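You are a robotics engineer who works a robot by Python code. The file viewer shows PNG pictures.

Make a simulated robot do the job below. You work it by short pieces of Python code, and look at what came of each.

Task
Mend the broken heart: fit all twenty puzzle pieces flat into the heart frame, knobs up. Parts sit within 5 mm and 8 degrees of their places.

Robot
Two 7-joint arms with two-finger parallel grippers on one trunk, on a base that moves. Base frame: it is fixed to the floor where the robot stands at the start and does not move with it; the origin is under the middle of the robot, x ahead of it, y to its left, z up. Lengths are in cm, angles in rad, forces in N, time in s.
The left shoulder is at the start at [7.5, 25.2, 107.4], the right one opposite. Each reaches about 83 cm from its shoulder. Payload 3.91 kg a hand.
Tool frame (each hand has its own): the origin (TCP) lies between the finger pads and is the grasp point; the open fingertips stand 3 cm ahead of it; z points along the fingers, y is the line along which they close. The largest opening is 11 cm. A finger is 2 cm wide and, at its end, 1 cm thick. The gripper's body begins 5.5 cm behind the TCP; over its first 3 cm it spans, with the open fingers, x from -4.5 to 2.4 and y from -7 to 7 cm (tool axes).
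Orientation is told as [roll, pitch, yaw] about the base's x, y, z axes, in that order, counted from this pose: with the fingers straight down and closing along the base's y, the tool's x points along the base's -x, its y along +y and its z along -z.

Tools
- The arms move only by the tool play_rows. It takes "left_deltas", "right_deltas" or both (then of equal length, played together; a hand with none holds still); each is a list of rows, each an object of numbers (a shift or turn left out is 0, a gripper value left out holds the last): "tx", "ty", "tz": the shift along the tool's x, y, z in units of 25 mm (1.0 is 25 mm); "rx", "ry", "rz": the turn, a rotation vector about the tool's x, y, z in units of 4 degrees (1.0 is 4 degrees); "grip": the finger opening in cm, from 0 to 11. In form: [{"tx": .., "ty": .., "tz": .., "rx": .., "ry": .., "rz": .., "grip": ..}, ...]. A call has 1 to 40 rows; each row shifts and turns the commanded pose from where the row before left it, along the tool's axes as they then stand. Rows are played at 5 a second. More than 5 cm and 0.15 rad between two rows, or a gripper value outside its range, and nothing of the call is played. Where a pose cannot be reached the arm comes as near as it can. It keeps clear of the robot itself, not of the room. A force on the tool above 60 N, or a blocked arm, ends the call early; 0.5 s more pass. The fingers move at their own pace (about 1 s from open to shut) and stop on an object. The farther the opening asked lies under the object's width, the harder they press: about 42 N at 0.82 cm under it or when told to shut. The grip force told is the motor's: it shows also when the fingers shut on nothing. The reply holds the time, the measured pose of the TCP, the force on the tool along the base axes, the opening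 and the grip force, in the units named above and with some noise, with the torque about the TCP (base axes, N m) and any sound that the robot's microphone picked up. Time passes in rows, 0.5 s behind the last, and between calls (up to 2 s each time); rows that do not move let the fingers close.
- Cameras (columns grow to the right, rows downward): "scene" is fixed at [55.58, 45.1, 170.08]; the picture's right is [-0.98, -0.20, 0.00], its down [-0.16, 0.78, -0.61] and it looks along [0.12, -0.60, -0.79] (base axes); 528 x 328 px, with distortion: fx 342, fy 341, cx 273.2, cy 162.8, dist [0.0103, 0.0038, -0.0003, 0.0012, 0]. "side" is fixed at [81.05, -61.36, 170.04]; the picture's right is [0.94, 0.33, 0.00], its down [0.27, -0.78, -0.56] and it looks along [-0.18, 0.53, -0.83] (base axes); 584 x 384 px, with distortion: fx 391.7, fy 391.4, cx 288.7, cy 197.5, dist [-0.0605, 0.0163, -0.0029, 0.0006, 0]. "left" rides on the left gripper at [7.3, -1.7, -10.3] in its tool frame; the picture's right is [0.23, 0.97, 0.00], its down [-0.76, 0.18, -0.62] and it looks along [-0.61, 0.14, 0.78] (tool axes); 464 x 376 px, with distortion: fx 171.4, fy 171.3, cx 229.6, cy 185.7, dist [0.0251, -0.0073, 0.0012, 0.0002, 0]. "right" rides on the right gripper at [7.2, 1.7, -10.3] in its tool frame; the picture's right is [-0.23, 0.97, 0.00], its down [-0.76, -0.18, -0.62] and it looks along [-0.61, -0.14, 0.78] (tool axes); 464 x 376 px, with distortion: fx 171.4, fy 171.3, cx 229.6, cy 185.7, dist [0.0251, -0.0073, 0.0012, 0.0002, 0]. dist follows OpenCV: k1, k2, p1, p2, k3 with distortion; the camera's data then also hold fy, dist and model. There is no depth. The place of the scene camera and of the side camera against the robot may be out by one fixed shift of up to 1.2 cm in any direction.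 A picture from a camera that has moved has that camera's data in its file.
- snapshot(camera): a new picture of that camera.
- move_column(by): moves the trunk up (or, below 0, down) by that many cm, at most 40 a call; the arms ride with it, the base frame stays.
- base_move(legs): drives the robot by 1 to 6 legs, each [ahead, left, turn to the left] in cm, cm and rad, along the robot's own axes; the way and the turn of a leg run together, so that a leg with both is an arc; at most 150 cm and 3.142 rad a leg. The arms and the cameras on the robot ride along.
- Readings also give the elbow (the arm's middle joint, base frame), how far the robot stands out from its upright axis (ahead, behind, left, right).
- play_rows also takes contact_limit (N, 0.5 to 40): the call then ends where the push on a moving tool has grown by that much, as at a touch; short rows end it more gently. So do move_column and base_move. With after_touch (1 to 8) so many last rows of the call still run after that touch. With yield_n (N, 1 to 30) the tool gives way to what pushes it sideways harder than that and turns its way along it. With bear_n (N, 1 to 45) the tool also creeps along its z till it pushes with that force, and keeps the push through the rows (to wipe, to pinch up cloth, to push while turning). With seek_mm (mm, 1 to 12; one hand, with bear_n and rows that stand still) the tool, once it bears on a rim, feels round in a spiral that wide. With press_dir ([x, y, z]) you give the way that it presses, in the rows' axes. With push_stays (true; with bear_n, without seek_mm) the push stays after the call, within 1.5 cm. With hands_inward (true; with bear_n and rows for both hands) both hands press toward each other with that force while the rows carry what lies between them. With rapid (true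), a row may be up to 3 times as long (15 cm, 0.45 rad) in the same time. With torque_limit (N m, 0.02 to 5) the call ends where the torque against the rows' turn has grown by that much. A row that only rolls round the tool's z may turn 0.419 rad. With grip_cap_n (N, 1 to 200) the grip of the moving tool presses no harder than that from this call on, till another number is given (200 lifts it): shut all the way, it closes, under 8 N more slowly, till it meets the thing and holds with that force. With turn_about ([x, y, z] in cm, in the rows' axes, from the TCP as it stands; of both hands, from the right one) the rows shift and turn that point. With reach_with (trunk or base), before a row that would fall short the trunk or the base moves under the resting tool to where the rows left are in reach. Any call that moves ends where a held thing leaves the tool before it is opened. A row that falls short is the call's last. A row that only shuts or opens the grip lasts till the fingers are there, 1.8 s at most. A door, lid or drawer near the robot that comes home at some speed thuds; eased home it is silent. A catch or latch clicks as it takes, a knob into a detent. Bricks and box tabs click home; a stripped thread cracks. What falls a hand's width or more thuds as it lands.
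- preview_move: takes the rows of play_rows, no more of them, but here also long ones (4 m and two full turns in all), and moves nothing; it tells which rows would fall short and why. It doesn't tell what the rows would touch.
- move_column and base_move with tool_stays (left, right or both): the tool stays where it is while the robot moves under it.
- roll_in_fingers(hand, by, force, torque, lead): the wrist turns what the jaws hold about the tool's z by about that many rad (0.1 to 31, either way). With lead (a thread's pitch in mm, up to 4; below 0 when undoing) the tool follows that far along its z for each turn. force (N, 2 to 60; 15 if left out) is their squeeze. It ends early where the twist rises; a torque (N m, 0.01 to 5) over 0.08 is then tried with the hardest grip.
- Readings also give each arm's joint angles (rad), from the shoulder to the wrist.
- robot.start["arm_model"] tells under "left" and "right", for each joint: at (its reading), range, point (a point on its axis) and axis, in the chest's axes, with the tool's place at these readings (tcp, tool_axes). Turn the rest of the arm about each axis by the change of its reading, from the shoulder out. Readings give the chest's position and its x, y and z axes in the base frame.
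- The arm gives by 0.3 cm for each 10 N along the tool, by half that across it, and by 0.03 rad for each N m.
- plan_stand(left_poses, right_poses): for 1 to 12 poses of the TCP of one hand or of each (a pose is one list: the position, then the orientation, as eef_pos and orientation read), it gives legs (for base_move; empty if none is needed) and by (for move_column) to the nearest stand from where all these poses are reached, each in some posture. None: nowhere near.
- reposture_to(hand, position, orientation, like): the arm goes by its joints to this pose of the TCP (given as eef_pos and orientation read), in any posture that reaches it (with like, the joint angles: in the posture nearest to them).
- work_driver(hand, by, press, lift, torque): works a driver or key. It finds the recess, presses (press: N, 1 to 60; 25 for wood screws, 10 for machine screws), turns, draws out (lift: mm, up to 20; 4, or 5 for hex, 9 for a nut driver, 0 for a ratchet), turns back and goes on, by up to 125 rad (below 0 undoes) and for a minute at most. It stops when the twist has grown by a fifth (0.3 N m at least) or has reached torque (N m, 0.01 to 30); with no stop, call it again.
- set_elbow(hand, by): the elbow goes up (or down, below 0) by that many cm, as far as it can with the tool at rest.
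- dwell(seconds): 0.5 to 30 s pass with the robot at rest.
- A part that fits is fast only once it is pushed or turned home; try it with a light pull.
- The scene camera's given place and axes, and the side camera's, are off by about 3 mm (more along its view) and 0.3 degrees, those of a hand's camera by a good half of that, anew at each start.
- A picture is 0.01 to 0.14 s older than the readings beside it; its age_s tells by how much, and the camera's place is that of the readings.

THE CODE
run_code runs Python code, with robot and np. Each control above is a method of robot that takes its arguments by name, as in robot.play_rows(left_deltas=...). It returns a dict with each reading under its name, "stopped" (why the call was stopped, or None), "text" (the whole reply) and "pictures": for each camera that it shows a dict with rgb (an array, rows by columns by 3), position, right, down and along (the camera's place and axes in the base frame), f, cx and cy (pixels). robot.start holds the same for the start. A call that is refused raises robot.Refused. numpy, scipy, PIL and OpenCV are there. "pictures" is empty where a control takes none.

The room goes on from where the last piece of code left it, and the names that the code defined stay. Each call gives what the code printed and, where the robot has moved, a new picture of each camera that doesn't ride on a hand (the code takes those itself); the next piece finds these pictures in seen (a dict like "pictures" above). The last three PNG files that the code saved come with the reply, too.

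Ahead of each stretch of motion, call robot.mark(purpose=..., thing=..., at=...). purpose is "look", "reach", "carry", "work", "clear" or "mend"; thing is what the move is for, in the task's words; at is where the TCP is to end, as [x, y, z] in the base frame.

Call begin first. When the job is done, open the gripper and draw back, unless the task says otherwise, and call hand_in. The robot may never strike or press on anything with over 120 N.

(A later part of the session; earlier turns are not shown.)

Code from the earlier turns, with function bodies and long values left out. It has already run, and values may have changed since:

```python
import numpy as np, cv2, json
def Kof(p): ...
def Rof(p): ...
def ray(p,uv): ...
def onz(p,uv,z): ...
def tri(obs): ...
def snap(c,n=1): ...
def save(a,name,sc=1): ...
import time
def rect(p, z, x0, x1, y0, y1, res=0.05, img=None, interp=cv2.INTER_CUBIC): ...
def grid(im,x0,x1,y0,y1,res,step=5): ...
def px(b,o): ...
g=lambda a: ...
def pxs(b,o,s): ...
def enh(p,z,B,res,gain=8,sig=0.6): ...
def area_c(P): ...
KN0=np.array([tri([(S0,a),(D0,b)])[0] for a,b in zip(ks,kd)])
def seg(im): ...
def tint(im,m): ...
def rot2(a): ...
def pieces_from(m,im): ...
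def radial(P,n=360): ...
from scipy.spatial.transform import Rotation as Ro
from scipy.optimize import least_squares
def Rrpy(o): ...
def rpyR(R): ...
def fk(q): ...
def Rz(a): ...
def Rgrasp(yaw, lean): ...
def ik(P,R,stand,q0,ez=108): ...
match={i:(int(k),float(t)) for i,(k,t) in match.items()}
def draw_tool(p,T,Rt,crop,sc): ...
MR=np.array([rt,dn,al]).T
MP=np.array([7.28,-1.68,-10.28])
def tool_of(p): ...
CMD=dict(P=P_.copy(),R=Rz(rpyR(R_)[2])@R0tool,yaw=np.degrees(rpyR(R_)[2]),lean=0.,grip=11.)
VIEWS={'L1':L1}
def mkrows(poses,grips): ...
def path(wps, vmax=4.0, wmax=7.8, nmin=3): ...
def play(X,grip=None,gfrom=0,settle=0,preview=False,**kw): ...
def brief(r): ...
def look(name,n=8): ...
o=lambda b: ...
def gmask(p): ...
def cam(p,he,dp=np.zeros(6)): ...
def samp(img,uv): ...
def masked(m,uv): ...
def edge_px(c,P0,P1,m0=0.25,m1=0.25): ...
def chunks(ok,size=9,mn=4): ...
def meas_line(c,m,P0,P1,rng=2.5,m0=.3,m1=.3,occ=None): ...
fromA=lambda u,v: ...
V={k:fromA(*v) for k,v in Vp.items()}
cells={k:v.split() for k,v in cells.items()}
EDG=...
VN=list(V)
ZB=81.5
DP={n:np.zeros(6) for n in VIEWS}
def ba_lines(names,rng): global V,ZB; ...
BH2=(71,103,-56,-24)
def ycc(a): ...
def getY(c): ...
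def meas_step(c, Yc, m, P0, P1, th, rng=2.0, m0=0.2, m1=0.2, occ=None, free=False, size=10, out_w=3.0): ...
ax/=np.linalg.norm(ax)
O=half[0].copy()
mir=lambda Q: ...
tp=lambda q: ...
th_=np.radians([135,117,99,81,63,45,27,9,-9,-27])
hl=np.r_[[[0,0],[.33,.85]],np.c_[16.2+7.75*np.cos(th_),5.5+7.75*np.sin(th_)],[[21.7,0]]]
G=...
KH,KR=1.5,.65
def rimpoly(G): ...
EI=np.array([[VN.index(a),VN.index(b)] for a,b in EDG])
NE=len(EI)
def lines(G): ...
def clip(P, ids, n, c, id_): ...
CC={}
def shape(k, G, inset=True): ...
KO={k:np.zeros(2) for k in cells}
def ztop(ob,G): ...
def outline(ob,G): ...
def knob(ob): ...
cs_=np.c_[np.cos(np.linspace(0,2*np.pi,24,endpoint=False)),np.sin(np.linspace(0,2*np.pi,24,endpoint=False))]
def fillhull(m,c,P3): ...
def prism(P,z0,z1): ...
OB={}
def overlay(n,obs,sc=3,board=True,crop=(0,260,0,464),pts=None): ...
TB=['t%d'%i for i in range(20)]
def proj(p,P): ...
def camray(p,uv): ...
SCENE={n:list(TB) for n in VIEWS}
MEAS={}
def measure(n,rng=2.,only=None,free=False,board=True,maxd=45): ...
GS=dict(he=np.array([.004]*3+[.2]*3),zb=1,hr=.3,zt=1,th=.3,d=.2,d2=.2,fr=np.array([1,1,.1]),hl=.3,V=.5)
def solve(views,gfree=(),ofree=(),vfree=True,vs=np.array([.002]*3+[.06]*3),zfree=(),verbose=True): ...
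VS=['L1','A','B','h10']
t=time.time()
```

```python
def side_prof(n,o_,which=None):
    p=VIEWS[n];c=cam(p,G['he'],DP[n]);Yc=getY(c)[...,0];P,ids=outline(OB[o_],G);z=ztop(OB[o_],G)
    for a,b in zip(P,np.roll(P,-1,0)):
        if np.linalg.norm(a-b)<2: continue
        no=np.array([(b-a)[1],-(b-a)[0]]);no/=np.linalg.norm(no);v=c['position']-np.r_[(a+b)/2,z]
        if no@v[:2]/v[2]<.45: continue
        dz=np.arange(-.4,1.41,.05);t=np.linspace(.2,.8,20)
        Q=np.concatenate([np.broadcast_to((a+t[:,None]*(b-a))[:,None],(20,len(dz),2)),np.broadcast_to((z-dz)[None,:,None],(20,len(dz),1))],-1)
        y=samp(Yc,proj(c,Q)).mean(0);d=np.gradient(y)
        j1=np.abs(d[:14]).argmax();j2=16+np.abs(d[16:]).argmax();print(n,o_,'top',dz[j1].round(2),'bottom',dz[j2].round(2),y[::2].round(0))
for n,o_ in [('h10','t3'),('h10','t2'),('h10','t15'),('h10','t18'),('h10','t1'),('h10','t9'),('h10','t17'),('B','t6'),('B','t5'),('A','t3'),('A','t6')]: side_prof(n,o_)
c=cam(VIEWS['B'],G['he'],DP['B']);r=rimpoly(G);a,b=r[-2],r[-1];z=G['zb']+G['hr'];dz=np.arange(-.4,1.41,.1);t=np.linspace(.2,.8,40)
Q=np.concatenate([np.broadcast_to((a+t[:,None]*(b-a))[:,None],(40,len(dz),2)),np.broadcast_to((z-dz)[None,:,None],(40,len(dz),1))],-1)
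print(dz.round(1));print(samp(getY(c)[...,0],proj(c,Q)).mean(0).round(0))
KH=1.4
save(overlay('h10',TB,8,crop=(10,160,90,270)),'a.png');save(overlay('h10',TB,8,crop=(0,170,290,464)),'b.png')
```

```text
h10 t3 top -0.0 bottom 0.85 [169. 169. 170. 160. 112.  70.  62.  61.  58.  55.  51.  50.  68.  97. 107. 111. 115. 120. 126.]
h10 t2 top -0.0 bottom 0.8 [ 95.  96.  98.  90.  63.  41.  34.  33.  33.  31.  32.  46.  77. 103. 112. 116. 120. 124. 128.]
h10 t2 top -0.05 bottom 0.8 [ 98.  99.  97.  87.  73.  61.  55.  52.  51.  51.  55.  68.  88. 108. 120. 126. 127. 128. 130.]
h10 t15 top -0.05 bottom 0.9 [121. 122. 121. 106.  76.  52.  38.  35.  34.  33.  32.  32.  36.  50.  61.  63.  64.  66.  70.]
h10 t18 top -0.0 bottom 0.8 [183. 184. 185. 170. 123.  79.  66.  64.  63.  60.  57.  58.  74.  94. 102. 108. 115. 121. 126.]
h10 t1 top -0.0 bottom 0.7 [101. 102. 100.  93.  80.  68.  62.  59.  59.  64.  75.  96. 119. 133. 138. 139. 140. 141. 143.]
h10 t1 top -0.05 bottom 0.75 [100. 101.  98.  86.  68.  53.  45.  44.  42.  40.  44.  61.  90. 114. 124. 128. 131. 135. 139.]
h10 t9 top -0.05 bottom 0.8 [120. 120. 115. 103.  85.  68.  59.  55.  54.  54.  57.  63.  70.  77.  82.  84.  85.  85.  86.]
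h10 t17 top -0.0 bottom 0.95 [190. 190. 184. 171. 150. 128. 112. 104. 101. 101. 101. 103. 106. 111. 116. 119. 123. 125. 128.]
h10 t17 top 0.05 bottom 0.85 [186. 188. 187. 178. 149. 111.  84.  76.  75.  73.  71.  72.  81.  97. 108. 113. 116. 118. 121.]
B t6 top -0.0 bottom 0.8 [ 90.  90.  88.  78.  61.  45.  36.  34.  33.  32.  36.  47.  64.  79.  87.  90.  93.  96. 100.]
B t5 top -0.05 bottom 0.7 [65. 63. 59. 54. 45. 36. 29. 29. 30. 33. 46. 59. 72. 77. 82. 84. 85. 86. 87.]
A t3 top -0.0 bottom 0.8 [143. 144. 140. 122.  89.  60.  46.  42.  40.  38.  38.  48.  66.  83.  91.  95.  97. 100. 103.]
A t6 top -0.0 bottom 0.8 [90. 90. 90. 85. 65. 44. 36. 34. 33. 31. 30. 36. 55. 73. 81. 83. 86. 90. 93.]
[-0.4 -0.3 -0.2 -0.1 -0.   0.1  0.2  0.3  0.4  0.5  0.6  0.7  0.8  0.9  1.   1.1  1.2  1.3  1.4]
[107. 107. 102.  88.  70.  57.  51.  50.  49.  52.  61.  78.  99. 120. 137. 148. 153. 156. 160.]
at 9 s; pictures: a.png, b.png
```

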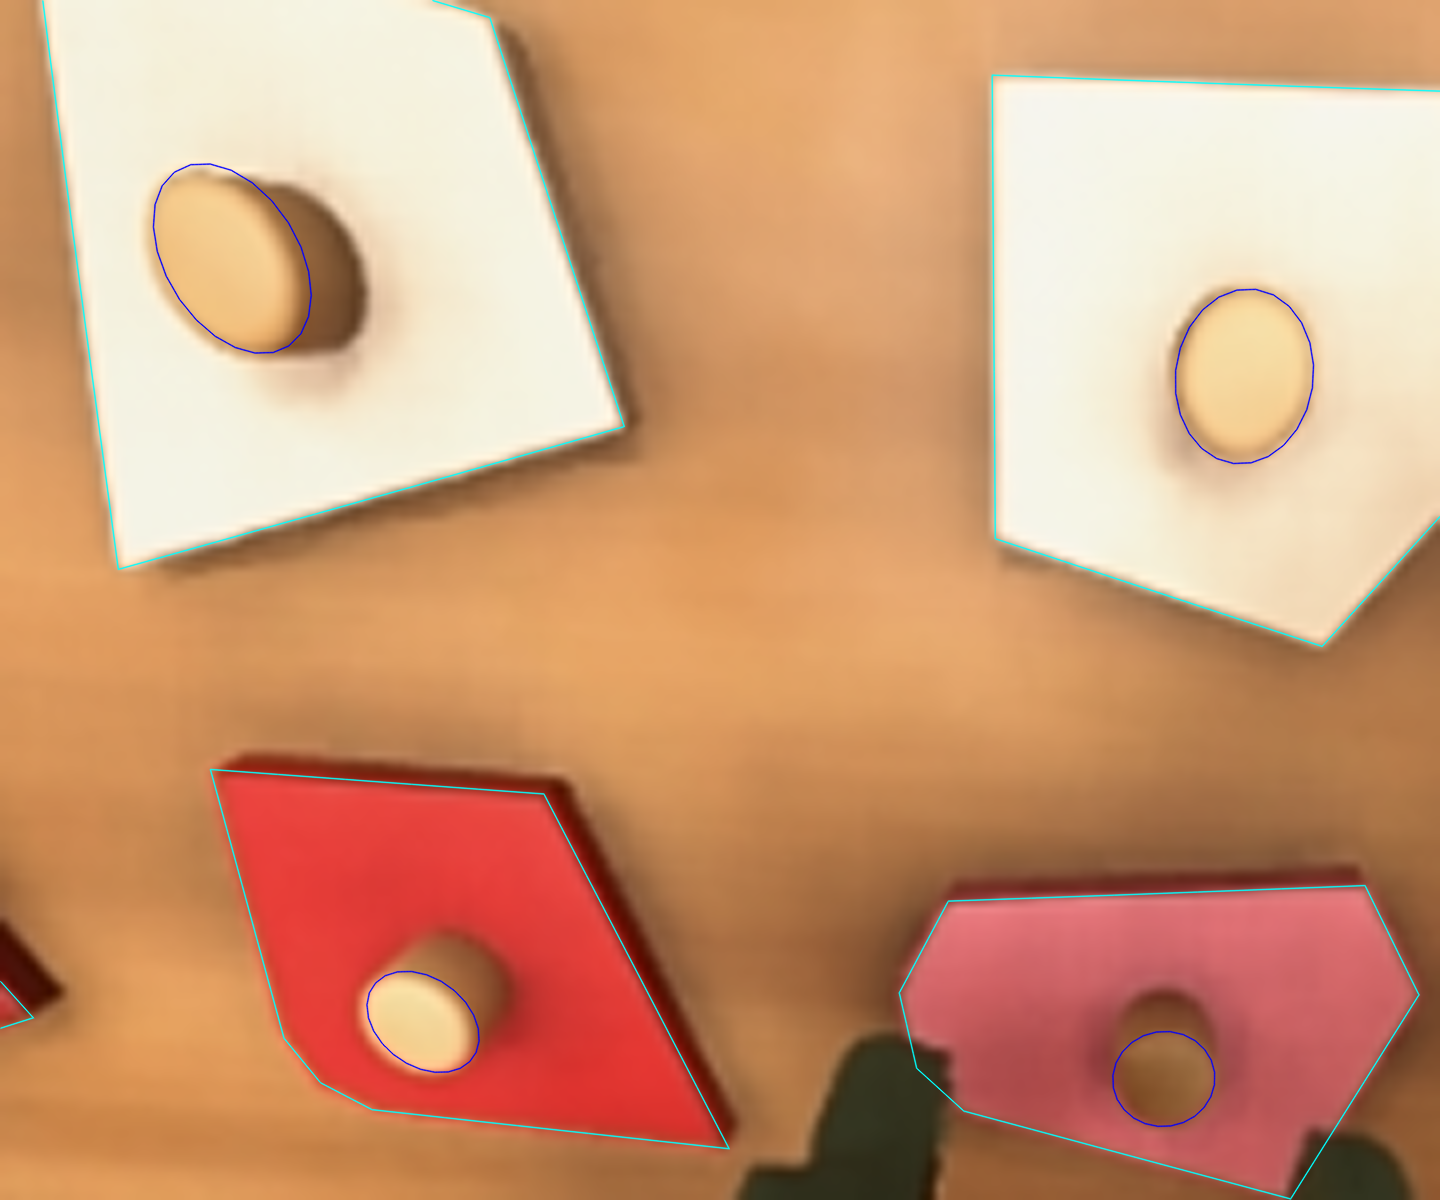

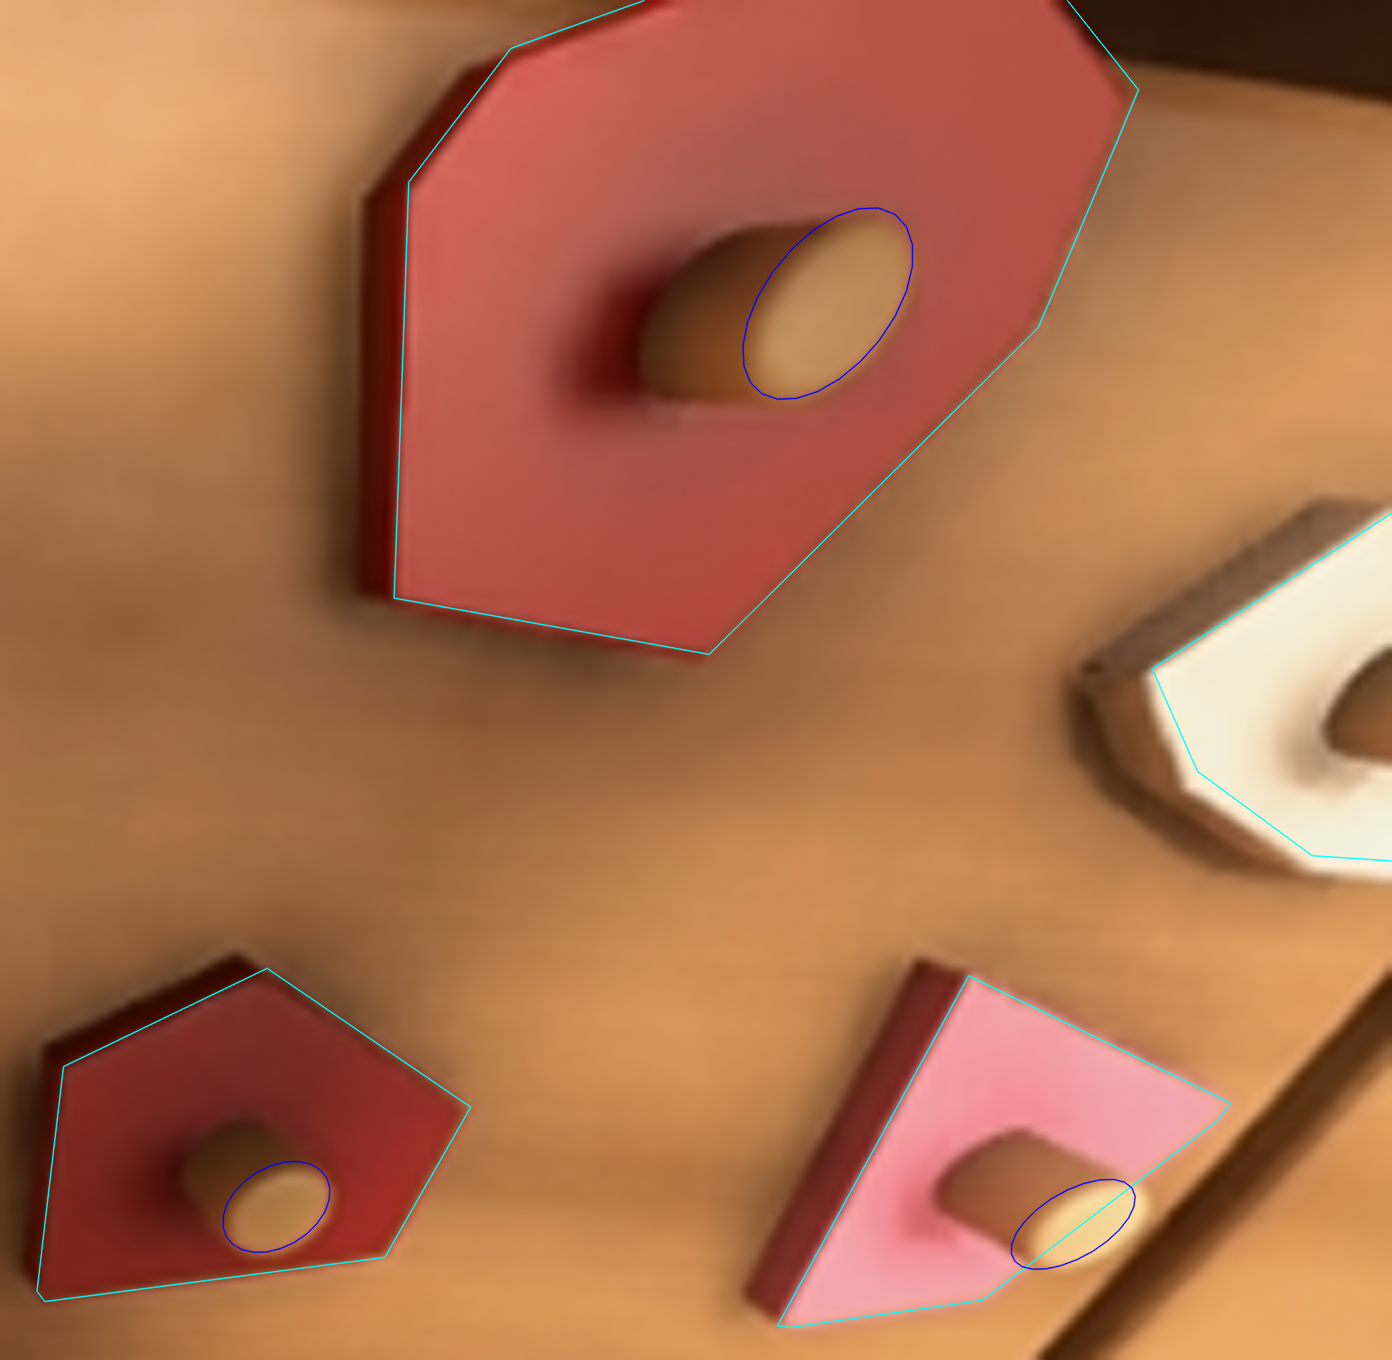

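```python
KH=1.5;G['zt']-=.8-G['th'];G['th']=.8;G['hr']=.8
GS['fr']=np.array([.3,.3,.03])
for it in range(2):
    for n in VS: measure(n,2. if it==0 else 1.5)
    solve(VS,('he','zt','fr','d','d2','zb','hr','hl','V'),TB)
print(G['hl'].round(2).tolist())
for n in VS: print(n,np.degrees(DP[n][:3]).round(2),DP[n][3:].round(2))
print(OB['t10'])
def toolcam(p=None):
    p=p or VIEWS['A'];R=MR@Ro.from_rotvec(G['he'][:3]).as_matrix()
    return dict(p,position=MP+MR@G['he'][3:],right=R[:,0],down=R[:,1],along=R[:,2])
def fingers(n,w,crop,sc=8):
    tc=toolcam();im=cv2.resize(np.clip(g(VIEWS[n]['rgb'][crop[0]:crop[1],crop[2]:crop[3]]),0,255).astype(np.uint8),None,fx=sc,fy=sc,interpolation=cv2.INTER_CUBIC)
    for s_ in(-1,1):
        for P in ([[1,s_*w/2,-1],[1,s_*w/2,3],[-1,s_*w/2,3],[-1,s_*w/2,-1]],[[1,s_*w/2,3],[1,s_*(w/2+1),3],[1,s_*(w/2+1),1]]):
            uv=proj(tc,np.array(P,float));cv2.polylines(im,[np.round((((uv-[crop[2],crop[0]])+.5)*sc-.5)*16).astype(np.int32)],False,(255,255,0),1,cv2.LINE_AA,4)
    return im
save(fingers('A',11,(115,215,115,335),6),'a.png');save(fingers('B',3.56,(125,215,165,295),10),'b.png')
```

```text
{'L1': (88, 0.06), 'A': (159, 0.06), 'B': (198, 0.06), 'h10': (160, 0.06)} {'he': ([-0.001, 0.0, 0.002, -0.021, -0.016, -0.016], [0.001, 0.001, 0.001, 0.055, 0.128, 0.154]), 'zt': (80.336, 0.197), 'fr': ([75.476, -39.677, 0.018], [0.086, 0.049, 0.002]), 'd': (0.071, 0.004), 'd2': (0.125, 0.009), 'zb': (81.507, 0.198), 'hr': (0.673, 0.016)}
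{'L1': (89, 0.06), 'A': (163, 0.06), 'B': (200, 0.06), 'h10': (166, 0.06)} {'he': ([-0.002, 0.0, 0.001, -0.015, -0.025, -0.023], [0.001, 0.001, 0.001, 0.055, 0.128, 0.154]), 'zt': (80.333, 0.197), 'fr': ([75.519, -39.678, 0.019], [0.085, 0.049, 0.002]), 'd': (0.072, 0.004), 'd2': (0.115, 0.009), 'zb': (81.502, 0.198), 'hr': (0.639, 0.016)}
[[0.0, 0.0], [0.08, 0.62], [10.7, 11.23], [12.8, 12.73], [15.14, 13.18], [17.51, 13.17], [19.7, 12.33], [21.65, 10.86], [22.95, 9.03], [23.68, 6.66], [23.7, 4.34], [23.02, 2.13], [21.56, -0.0]]
L1 [ 0.01 -0.1   0.01] [0.02 0.01 0.04]
A [-0.01  0.1  -0.04] [ 0.02  0.01 -0.05]
B [ 0.06 -0.04 -0.03] [-0.03 -0.    0.07]
h10 [-0.04  0.02  0.05] [ 0.   -0.03 -0.06]
{'k': 9, 'pose': array([82.76366347,  0.57234056, -0.28469139]), 'z': 't', 'sd': array([0.06039672, 0.05865417, 0.00594521])}
at 9 s; pictures: a.png, b.png
```

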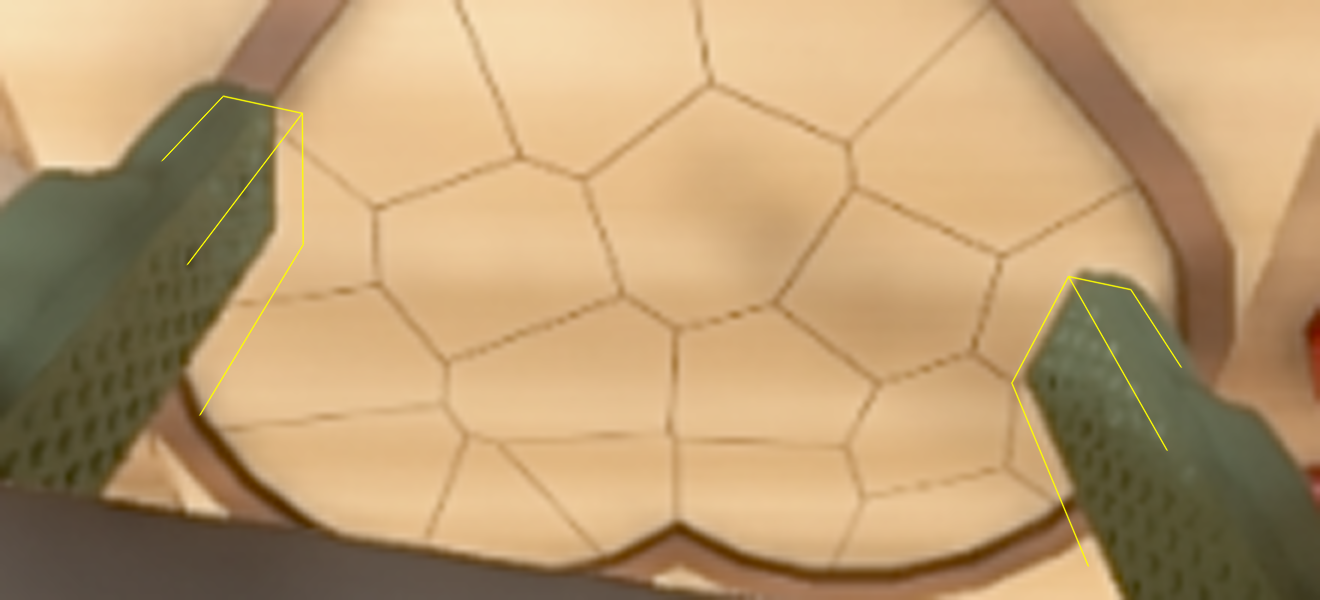

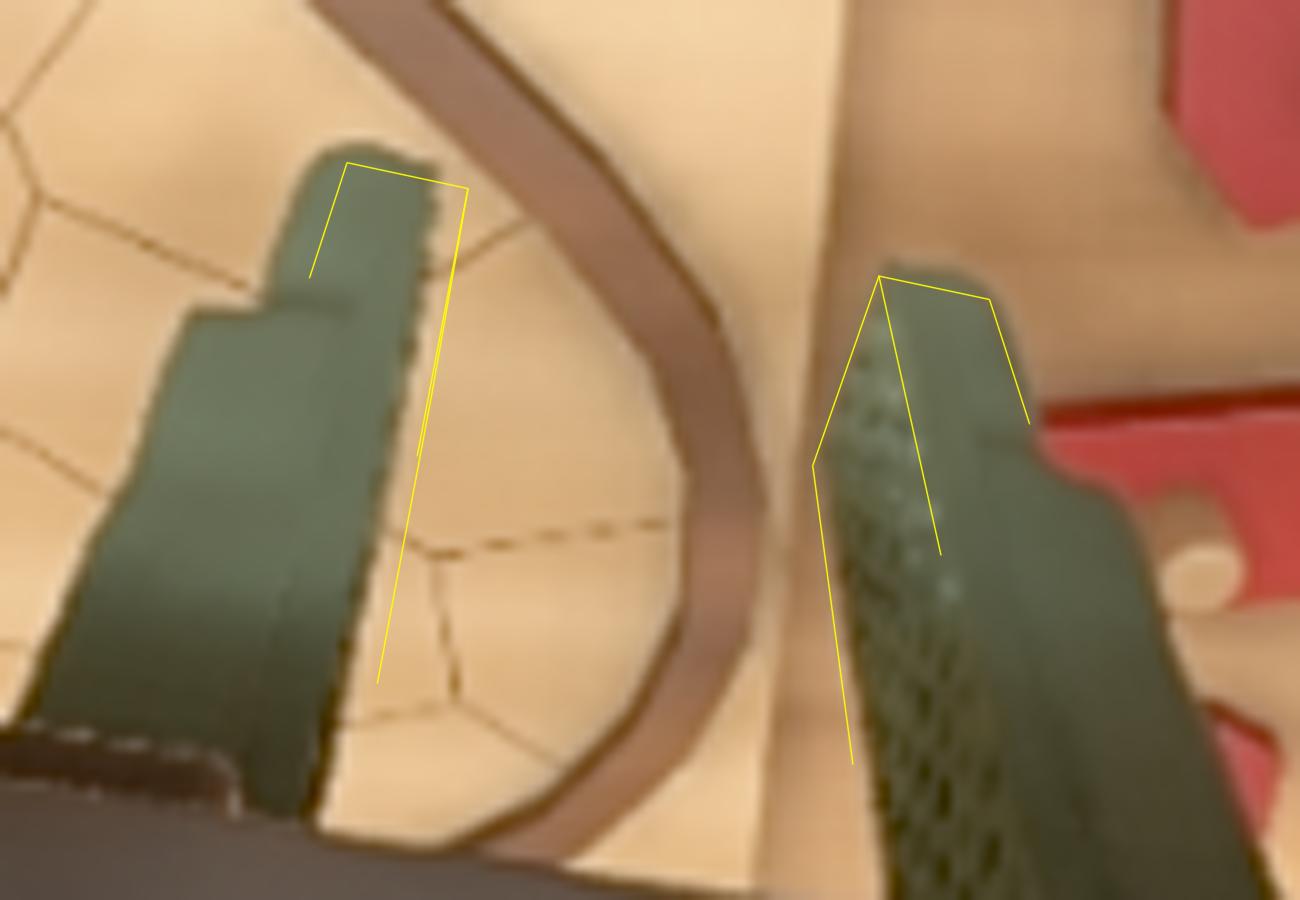

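```python
def tool_est(n):
    p=VIEWS[n];P,R=tool_of(p);Rd=Ro.from_rotvec(DP[n][:3]).as_matrix()
    return p['position']+DP[n][3:]+Rd@(P-p['position']),Rd@R
def yaw_of(R,near):
    y=np.degrees(np.arctan2(-R[0,1],R[1,1]));return near+(y-near+180)%360-180
GX,GY=0.08,-0.07     # middle of the pads as the camera sees it
def grasp_tcp(kxy,ztop_,yaw,lean,clear=.33):
    R=Rgrasp(yaw,lean);l=np.radians(abs(lean))
    tipz=ztop_+clear+np.sin(l)*1.0            # height of the tip edge's middle
    back=(ztop_+KH-tipz)/2/np.cos(l)          # middle of the gripped length, back along the finger
    mid=np.r_[kxy,(ztop_+KH+tipz)/2]
    return mid-R@np.array([GX,GY,3.0-back])
def cmd_for(n,P):
    Pe,Re=tool_est(n);return P-(Pe-VIEWS[n]['cmd']['P'])
T=grasp_tcp(knob(OB['t10']),G['zt']+G['th'],-7,0);Tc=cmd_for('h10',T);print(T,Tc)
r=play(path([(*Tc,-7,0)],vmax=1.5),grip=2.8,contact_limit=5,settle=1);brief(r)
p=look('d10',8);DP['d10']=np.zeros(6);SCENE['d10']=list(TB)
measure('d10',2.5,board=False,maxd=25);solve(['d10']);print(np.degrees(DP['d10'][:3]).round(2),DP['d10'][3:].round(2),tool_est('d10')[0]-T)
save(overlay('d10',TB,board=False),'a.png')
```

```text
[82.85159802  0.63206924 84.46274233] [82.65298973  0.81613866 84.48380256]
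t 11.2 stop None pos [82.84, 0.61, 84.41] ori [0.001, -0.001, -0.119] F [0.5, -1.3, -0.3] M [0.02, 0.01, -0.02] w 2.79 0.1 q [1.984, 1.625, -1.545, 1.939, 1.534, -1.461, 0.534] el [56.93, 16.93, 106.74]
d10 tool [82.95  0.64 84.49] err [ 0.293 -0.176  0.006] rot err deg [ 0.04 -0.15  0.1 ]
{'d10': (105, 0.09)} {}
[0.06 0.04 0.17] [-0.13 -0.02 -0.11] [-0.04195905  0.01642619 -0.08786545]
at 11 s; pictures: scene, side, a.png
```

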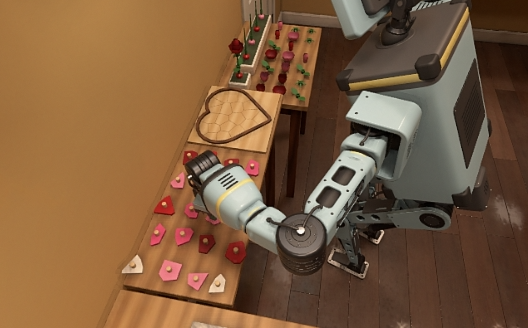

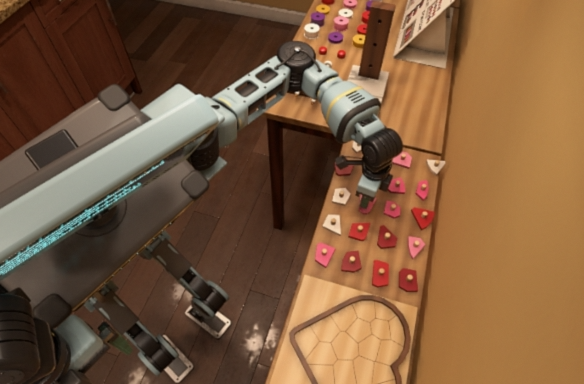

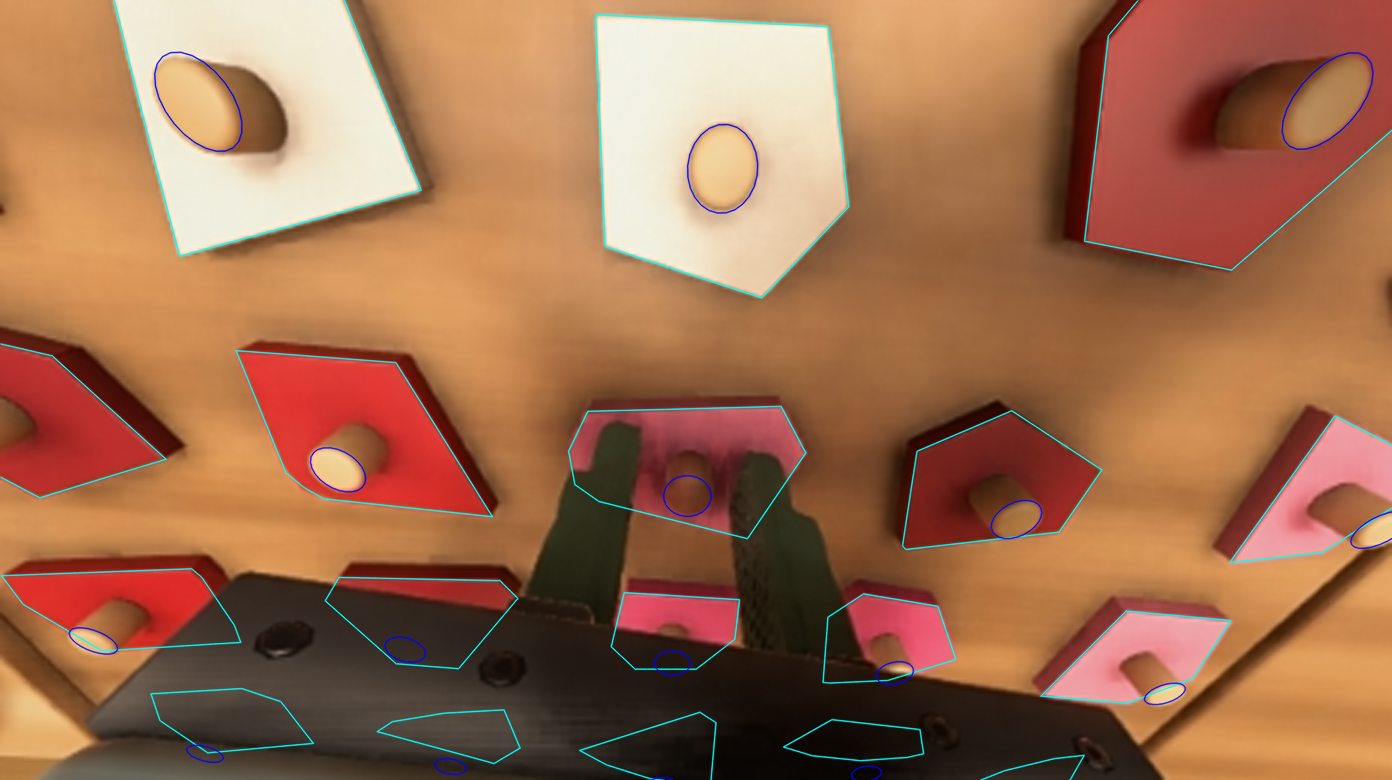

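```python
def here(): return np.array([np.r_[CMD['P'],CMD['yaw'],CMD['lean']]])
r=play(here(),grip=0.0,grip_cap_n=25);brief(r)
def addview(n,scene,ns=8,dp=None):
    p=look(n,ns);DP[n]=np.zeros(6) if dp is None else dp.copy();SCENE[n]=list(scene);return p
OB['g10']=dict(k=9,pose=OB['t10']['pose'].copy(),z='t');TB.remove('t10')
addview('g10',TB+['g10'])
measure('g10',2.5,board=False,maxd=25);solve(['g10'],ofree=['g10'])
measure('g10',1.5,board=False,maxd=25);solve(['g10'],ofree=['g10'])
print(np.degrees(DP['g10'][:3]).round(2),DP['g10'][3:].round(2),tool_est('g10')[0]-T,OB['g10'],OB['t10'])
print([round(q['e'],3) for q in MEAS['g10'] if q['o']=='g10'])
save(overlay('g10',['g10'],10,board=False,crop=(115,205,170,290),pts=[q['uv'] for q in MEAS['g10']]),'a.png')
```

```text
t 12.3 stop None pos [82.86, 0.76, 84.43] ori [0.001, -0.003, -0.119] F [-0.4, 0.3, 0.5] M [0.02, 0.01, -0.02] w 1.16 21.9 q [1.984, 1.628, -1.543, 1.937, 1.534, -1.461, 0.532] el [56.62, 16.67, 106.89]
g10 tool [82.8   0.73 84.5 ] err [ 0.145 -0.089  0.02 ] rot err deg [ 0.07 -0.17  0.27]
{'g10': (114, 0.07)} {}
{'g10': (118, 0.08)} {}
[ 0.02  0.04 -0.03] [ 0.    0.   -0.12] [-0.05778405  0.09823622 -0.08429383] {'k': 9, 'pose': array([82.76156149,  0.53389636, -0.28341937]), 'z': 't', 'sd': array([0.00598975, 0.00942225, 0.00357175])} {'k': 9, 'pose': array([82.76366347,  0.57234056, -0.28469139]), 'z': 't', 'sd': array([0.06039672, 0.05865417, 0.00594521])}
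[np.float64(-0.026), np.float64(0.006), np.float64(0.008), np.float64(0.026), np.float64(-0.004), np.float64(0.009), np.float64(0.007), np.float64(0.0), np.float64(-0.003), np.float64(-0.019), np.float64(0.002)]
at 12 s; pictures: scene, side, a.png
```

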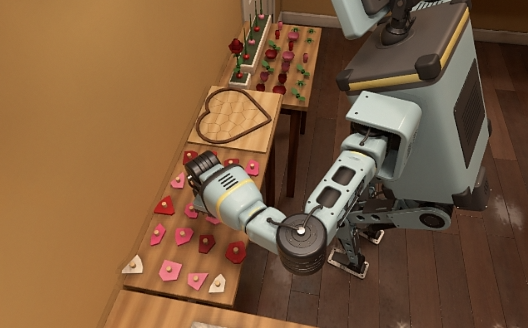

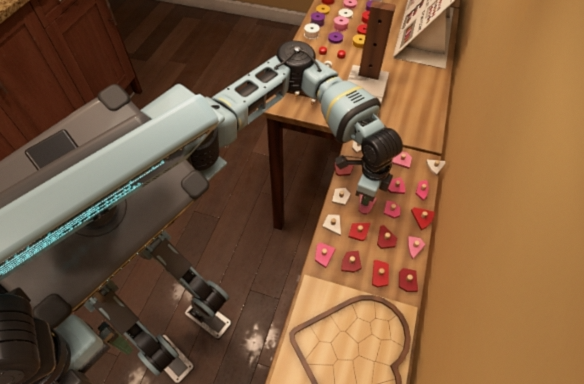

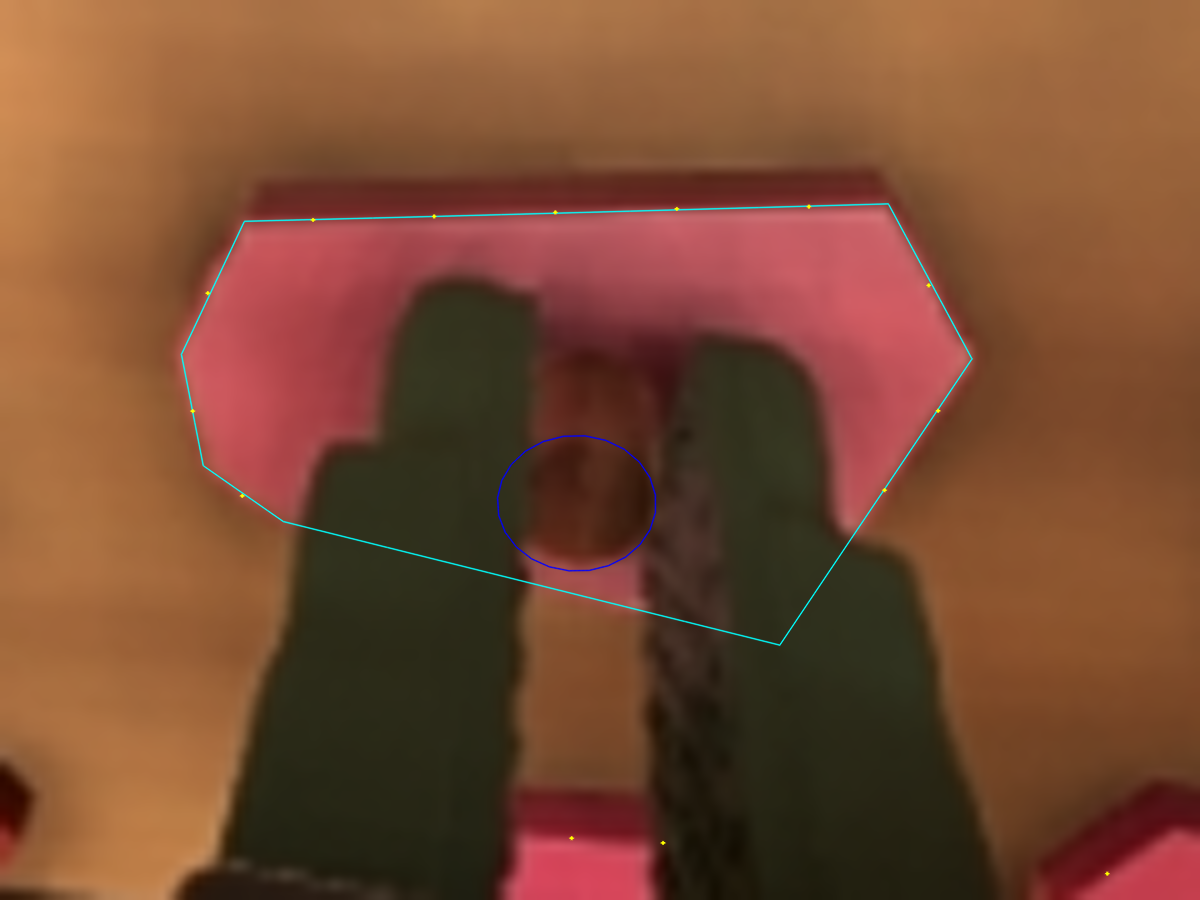

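```python
def inhand(n,o_):
    P,R=tool_est(n);y=yaw_of(R,VIEWS[n]['cmd']['yaw']);ob=OB[o_]
    return dict(k=ob['k'],off=rot2(-np.radians(y))@(ob['pose'][:2]-P[:2]),dth=ob['pose'][2]-np.radians(y),dz=ztop(ob,G)-G['th']-P[2])
def place_tcp(H,xy,theta,zbot,near):
    y=np.degrees(theta-H['dth']);y=near+(y-near+180)%360-180
    return np.r_[xy-rot2(np.radians(y))@H['off'],zbot-H['dz']],y
HELD=inhand('g10','g10');print(HELD)
PL=[]   # pieces in the frame
def carry(Tc,yaw,lean,ztr,**kw):
    P0=CMD['P'];d=Tc[:2]-P0[:2];u=d/np.linalg.norm(d);y0=CMD['yaw'];dy=yaw-y0
    w=[(P0[0],P0[1],P0[2]+2.6,y0,CMD['lean']),(*(P0[:2]+3*u),ztr,y0+.08*dy,CMD['lean']),(*(Tc[:2]-2*u),ztr,yaw-.04*dy,lean),(Tc[0],Tc[1],max(Tc[2]+1.2,ztr-1.3) if Tc[2]<ztr-1.5 else Tc[2]+.1,yaw,lean),(*Tc,yaw,lean)]
    return path(w,**kw)
T,y=place_tcp(HELD,CC[9],0,G['zb']+1.2,0);off=tool_est('g10')[0]-CMD['P'];Tc=T-off
X=carry(Tc,y,0,90.3);print(X.round(1))
robot.mark(purpose='carry',thing='long pink puzzle piece to its place in the heart frame',at=[float(v) for v in T-[0,0,1.2]])
r=play(X,settle=2);brief(r)
def held_ob(n,H):
    P,R=tool_est(n);y=np.radians(yaw_of(R,VIEWS[n]['cmd']['yaw']))
    return dict(k=H['k'],pose=np.r_[P[:2]+rot2(y)@H['off'],(H['dth']+y+np.pi)%(2*np.pi)-np.pi],z=float(P[2]+H['dz']))
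def fit_held(n,H,zfree=False):
    SCENE[n]=TB+PL+[n]
    for rng in (2.5,1.5):
        OB[n]=held_ob(n,H);measure(n,rng,only=PL,maxd=25);solve([n],verbose=False)
    OB[n]=held_ob(n,H);p0=OB[n]['pose'].copy();z0=OB[n]['z']
    for rng in (2.,1.2):
        measure(n,rng,only=[n],board=False);solve([n],ofree=[n],vfree=False,zfree=[n] if zfree else (),verbose=False)
    ob=OB[n];e=[q['e'] for q in MEAS[n]]
    print(n,'DP',np.degrees(DP[n][:3]).round(2),DP[n][3:].round(2),'| slip',(ob['pose']-p0)[:2].round(3),np.degrees(ob['pose'][2]-p0[2]).round(2),round(ob['z']-z0,3),'| off place',(ob['pose'][:2]-CC[ob['k']]).round(3),np.degrees(ob['pose'][2]).round(2),'above floor %.2f'%(ob['z']-G['zb']),'sd',ob['sd'].round(3),'res',np.round(e,2).tolist())
addview('a10',[]);fit_held('a10',HELD,True);fit_held('a10',HELD)
save(overlay('a10',['a10'],3,board=2),'a.png')
```

```text
{'k': 9, 'off': array([-0.00891551, -0.19883982]), 'dth': np.float64(-0.16546885842241038), 'dz': np.float64(-4.045706165515867)}
[[ 82.7   0.8  85.7  -7.    0. ]
 [ 82.8  -0.1  89.1  -6.6   0. ]
 [ 83.6  -3.5  90.3  -5.1   0. ]
 [ 84.4  -7.2  90.3  -3.6   0. ]
 [ 85.2 -11.   90.3  -2.1   0. ]
 [ 86.  -14.8  90.3  -0.7   0. ]
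 [ 86.8 -18.6  90.3   0.8   0. ]
 [ 87.6 -22.4  90.3   2.2   0. ]
 [ 88.4 -26.1  90.3   3.6   0. ]
 [ 89.2 -29.9  90.3   5.1   0. ]
 [ 90.  -33.7  90.3   6.5   0. ]
 [ 90.8 -37.5  90.3   7.9   0. ]
 [ 91.6 -41.2  90.    9.2   0. ]
 [ 91.8 -42.   87.7   9.5   0. ]
 [ 91.8 -42.   86.9   9.5   0. ]]
t 16.0 stop None pos [91.9, -42.14, 86.88] ori [0.002, -0.002, 0.165] F [-0.3, 0.3, -0.3] M [-0.02, 0.0, 0.01] w 1.16 22.3 q [2.121, 0.422, -1.595, 1.285, 1.571, -1.545, 1.367] el [77.91, -14.59, 106.76]
a10 tool [ 91.93 -42.09  86.97] err [ 0.132 -0.066  0.119] rot err deg [ 0.18 -0.11 -0.03]
a10 DP [0.01 0.1  0.08] [-0.13  0.09 -0.11] | slip [-0.042  0.012] 0.59 0.014 | off place [-0.197  0.132] 0.64 above floor 1.32 sd [0.019 0.012 0.004] res [0.02, -0.01, 0.01, 0.06, 0.0, -0.01, 0.01, 0.01, -0.01, -0.03, 0.0]
a10 DP [0.02 0.12 0.08] [-0.12  0.09 -0.1 ] | slip [-0.037  0.014] 0.57 0.0 | off place [-0.19   0.133] 0.63 above floor 1.31 sd [0.008 0.011 0.004] res [0.02, -0.01, 0.01, 0.05, 0.0, -0.01, 0.01, 0.01, -0.01, -0.03, -0.0]
at 16 s; pictures: scene, side, a.png
```

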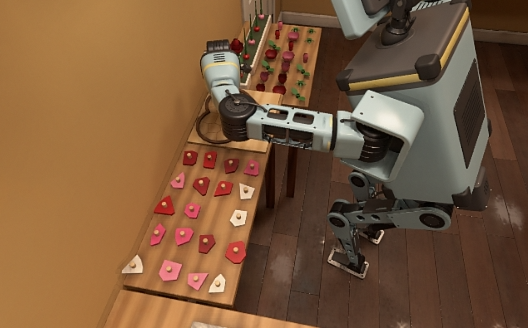

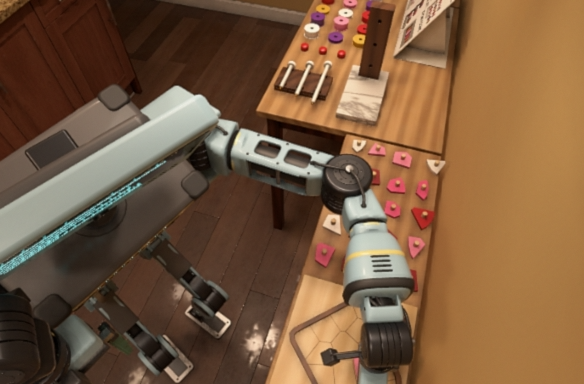

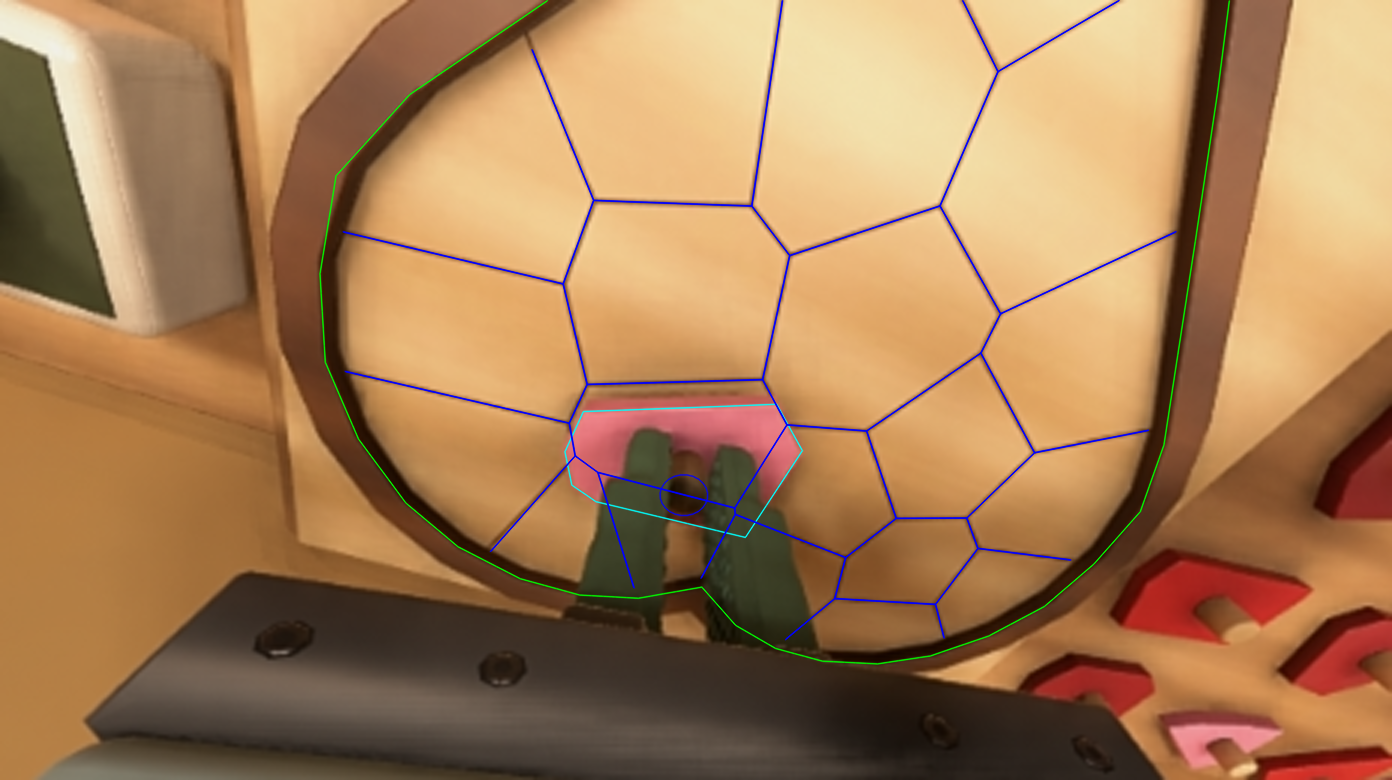

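```python
t=time.time()
VS=['L1','A','B','h10','d10','a10'];TB0=['t%d'%i for i in range(20)]
measure('d10',1.5,board=False);measure('a10',2.,only=[o_ for o_ in TB])
solve(VS,('he','zt','fr','d','d2','zb','hr','hl','V'),TB0);print(time.time()-t)
print(G['hl'].round(2).tolist())
for n in VS: print(n,np.degrees(DP[n][:3]).round(2),DP[n][3:].round(2))
measure('g10',1.5,board=False,maxd=25);solve(['g10'],ofree=['g10']);HELD=inhand('g10','g10');print(HELD)
fit_held('a10',HELD)
save(overlay('a10',['a10'],10,board=False,crop=(115,205,170,290),pts=[q['uv'] for q in MEAS['a10']]),'a.png')
save(grid(rect(cam(VIEWS['a10'],G['he'],DP['a10']),G['zb']+G['hr'],*BH2,res=.03),*BH2,.03,2),'b.png')
```

```text
{'L1': (89, 0.05), 'A': (163, 0.06), 'B': (200, 0.05), 'h10': (166, 0.06), 'd10': (139, 0.07), 'a10': (183, 0.06)} {'he': ([-0.002, 0.0, 0.001, 0.026, -0.053, -0.042], [0.001, 0.001, 0.001, 0.049, 0.127, 0.153]), 'zt': (80.359, 0.195), 'fr': ([75.546, -39.656, 0.018], [0.067, 0.047, 0.001]), 'd': (0.072, 0.003), 'd2': (0.119, 0.007), 'zb': (81.534, 0.195), 'hr': (0.657, 0.011)}
15.187953472137451
[[0.0, 0.0], [0.03, 0.61], [10.64, 11.21], [12.75, 12.65], [15.03, 13.22], [17.44, 13.18], [19.69, 12.33], [21.61, 10.9], [22.94, 9.03], [23.69, 6.66], [23.69, 4.34], [23.01, 2.1], [21.55, -0.0]]
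L1 [ 0.   -0.15 -0.03] [ 0.02 -0.01  0.07]
A [-0.02  0.05 -0.09] [ 0.03 -0.01 -0.01]
B [ 0.04 -0.07 -0.08] [ 0.   -0.02  0.11]
h10 [-0.06 -0.01  0.02] [ 0.05 -0.03 -0.03]
d10 [0.03 0.05 0.13] [-0.06 -0.03 -0.08]
a10 [-0.02  0.09  0.04] [-0.07  0.08 -0.05]
{'g10': (111, 0.07)} {}
{'k': 9, 'off': array([-0.06082238, -0.18922415]), 'dth': np.float64(-0.16771799350585484), 'dz': np.float64(-4.048703396998462)}
a10 DP [-0.01  0.08  0.04] [-0.08  0.07 -0.06] | slip [-0.035  0.014] 0.63 0.0 | off place [-0.189  0.111] 0.51 above floor 1.32 sd [0.008 0.012 0.004] res [-0.01, -0.01, 0.01, 0.04, 0.0, -0.01, 0.01, 0.02, -0.01, -0.0, -0.01]
at 16 s; pictures: a.png, b.png
```

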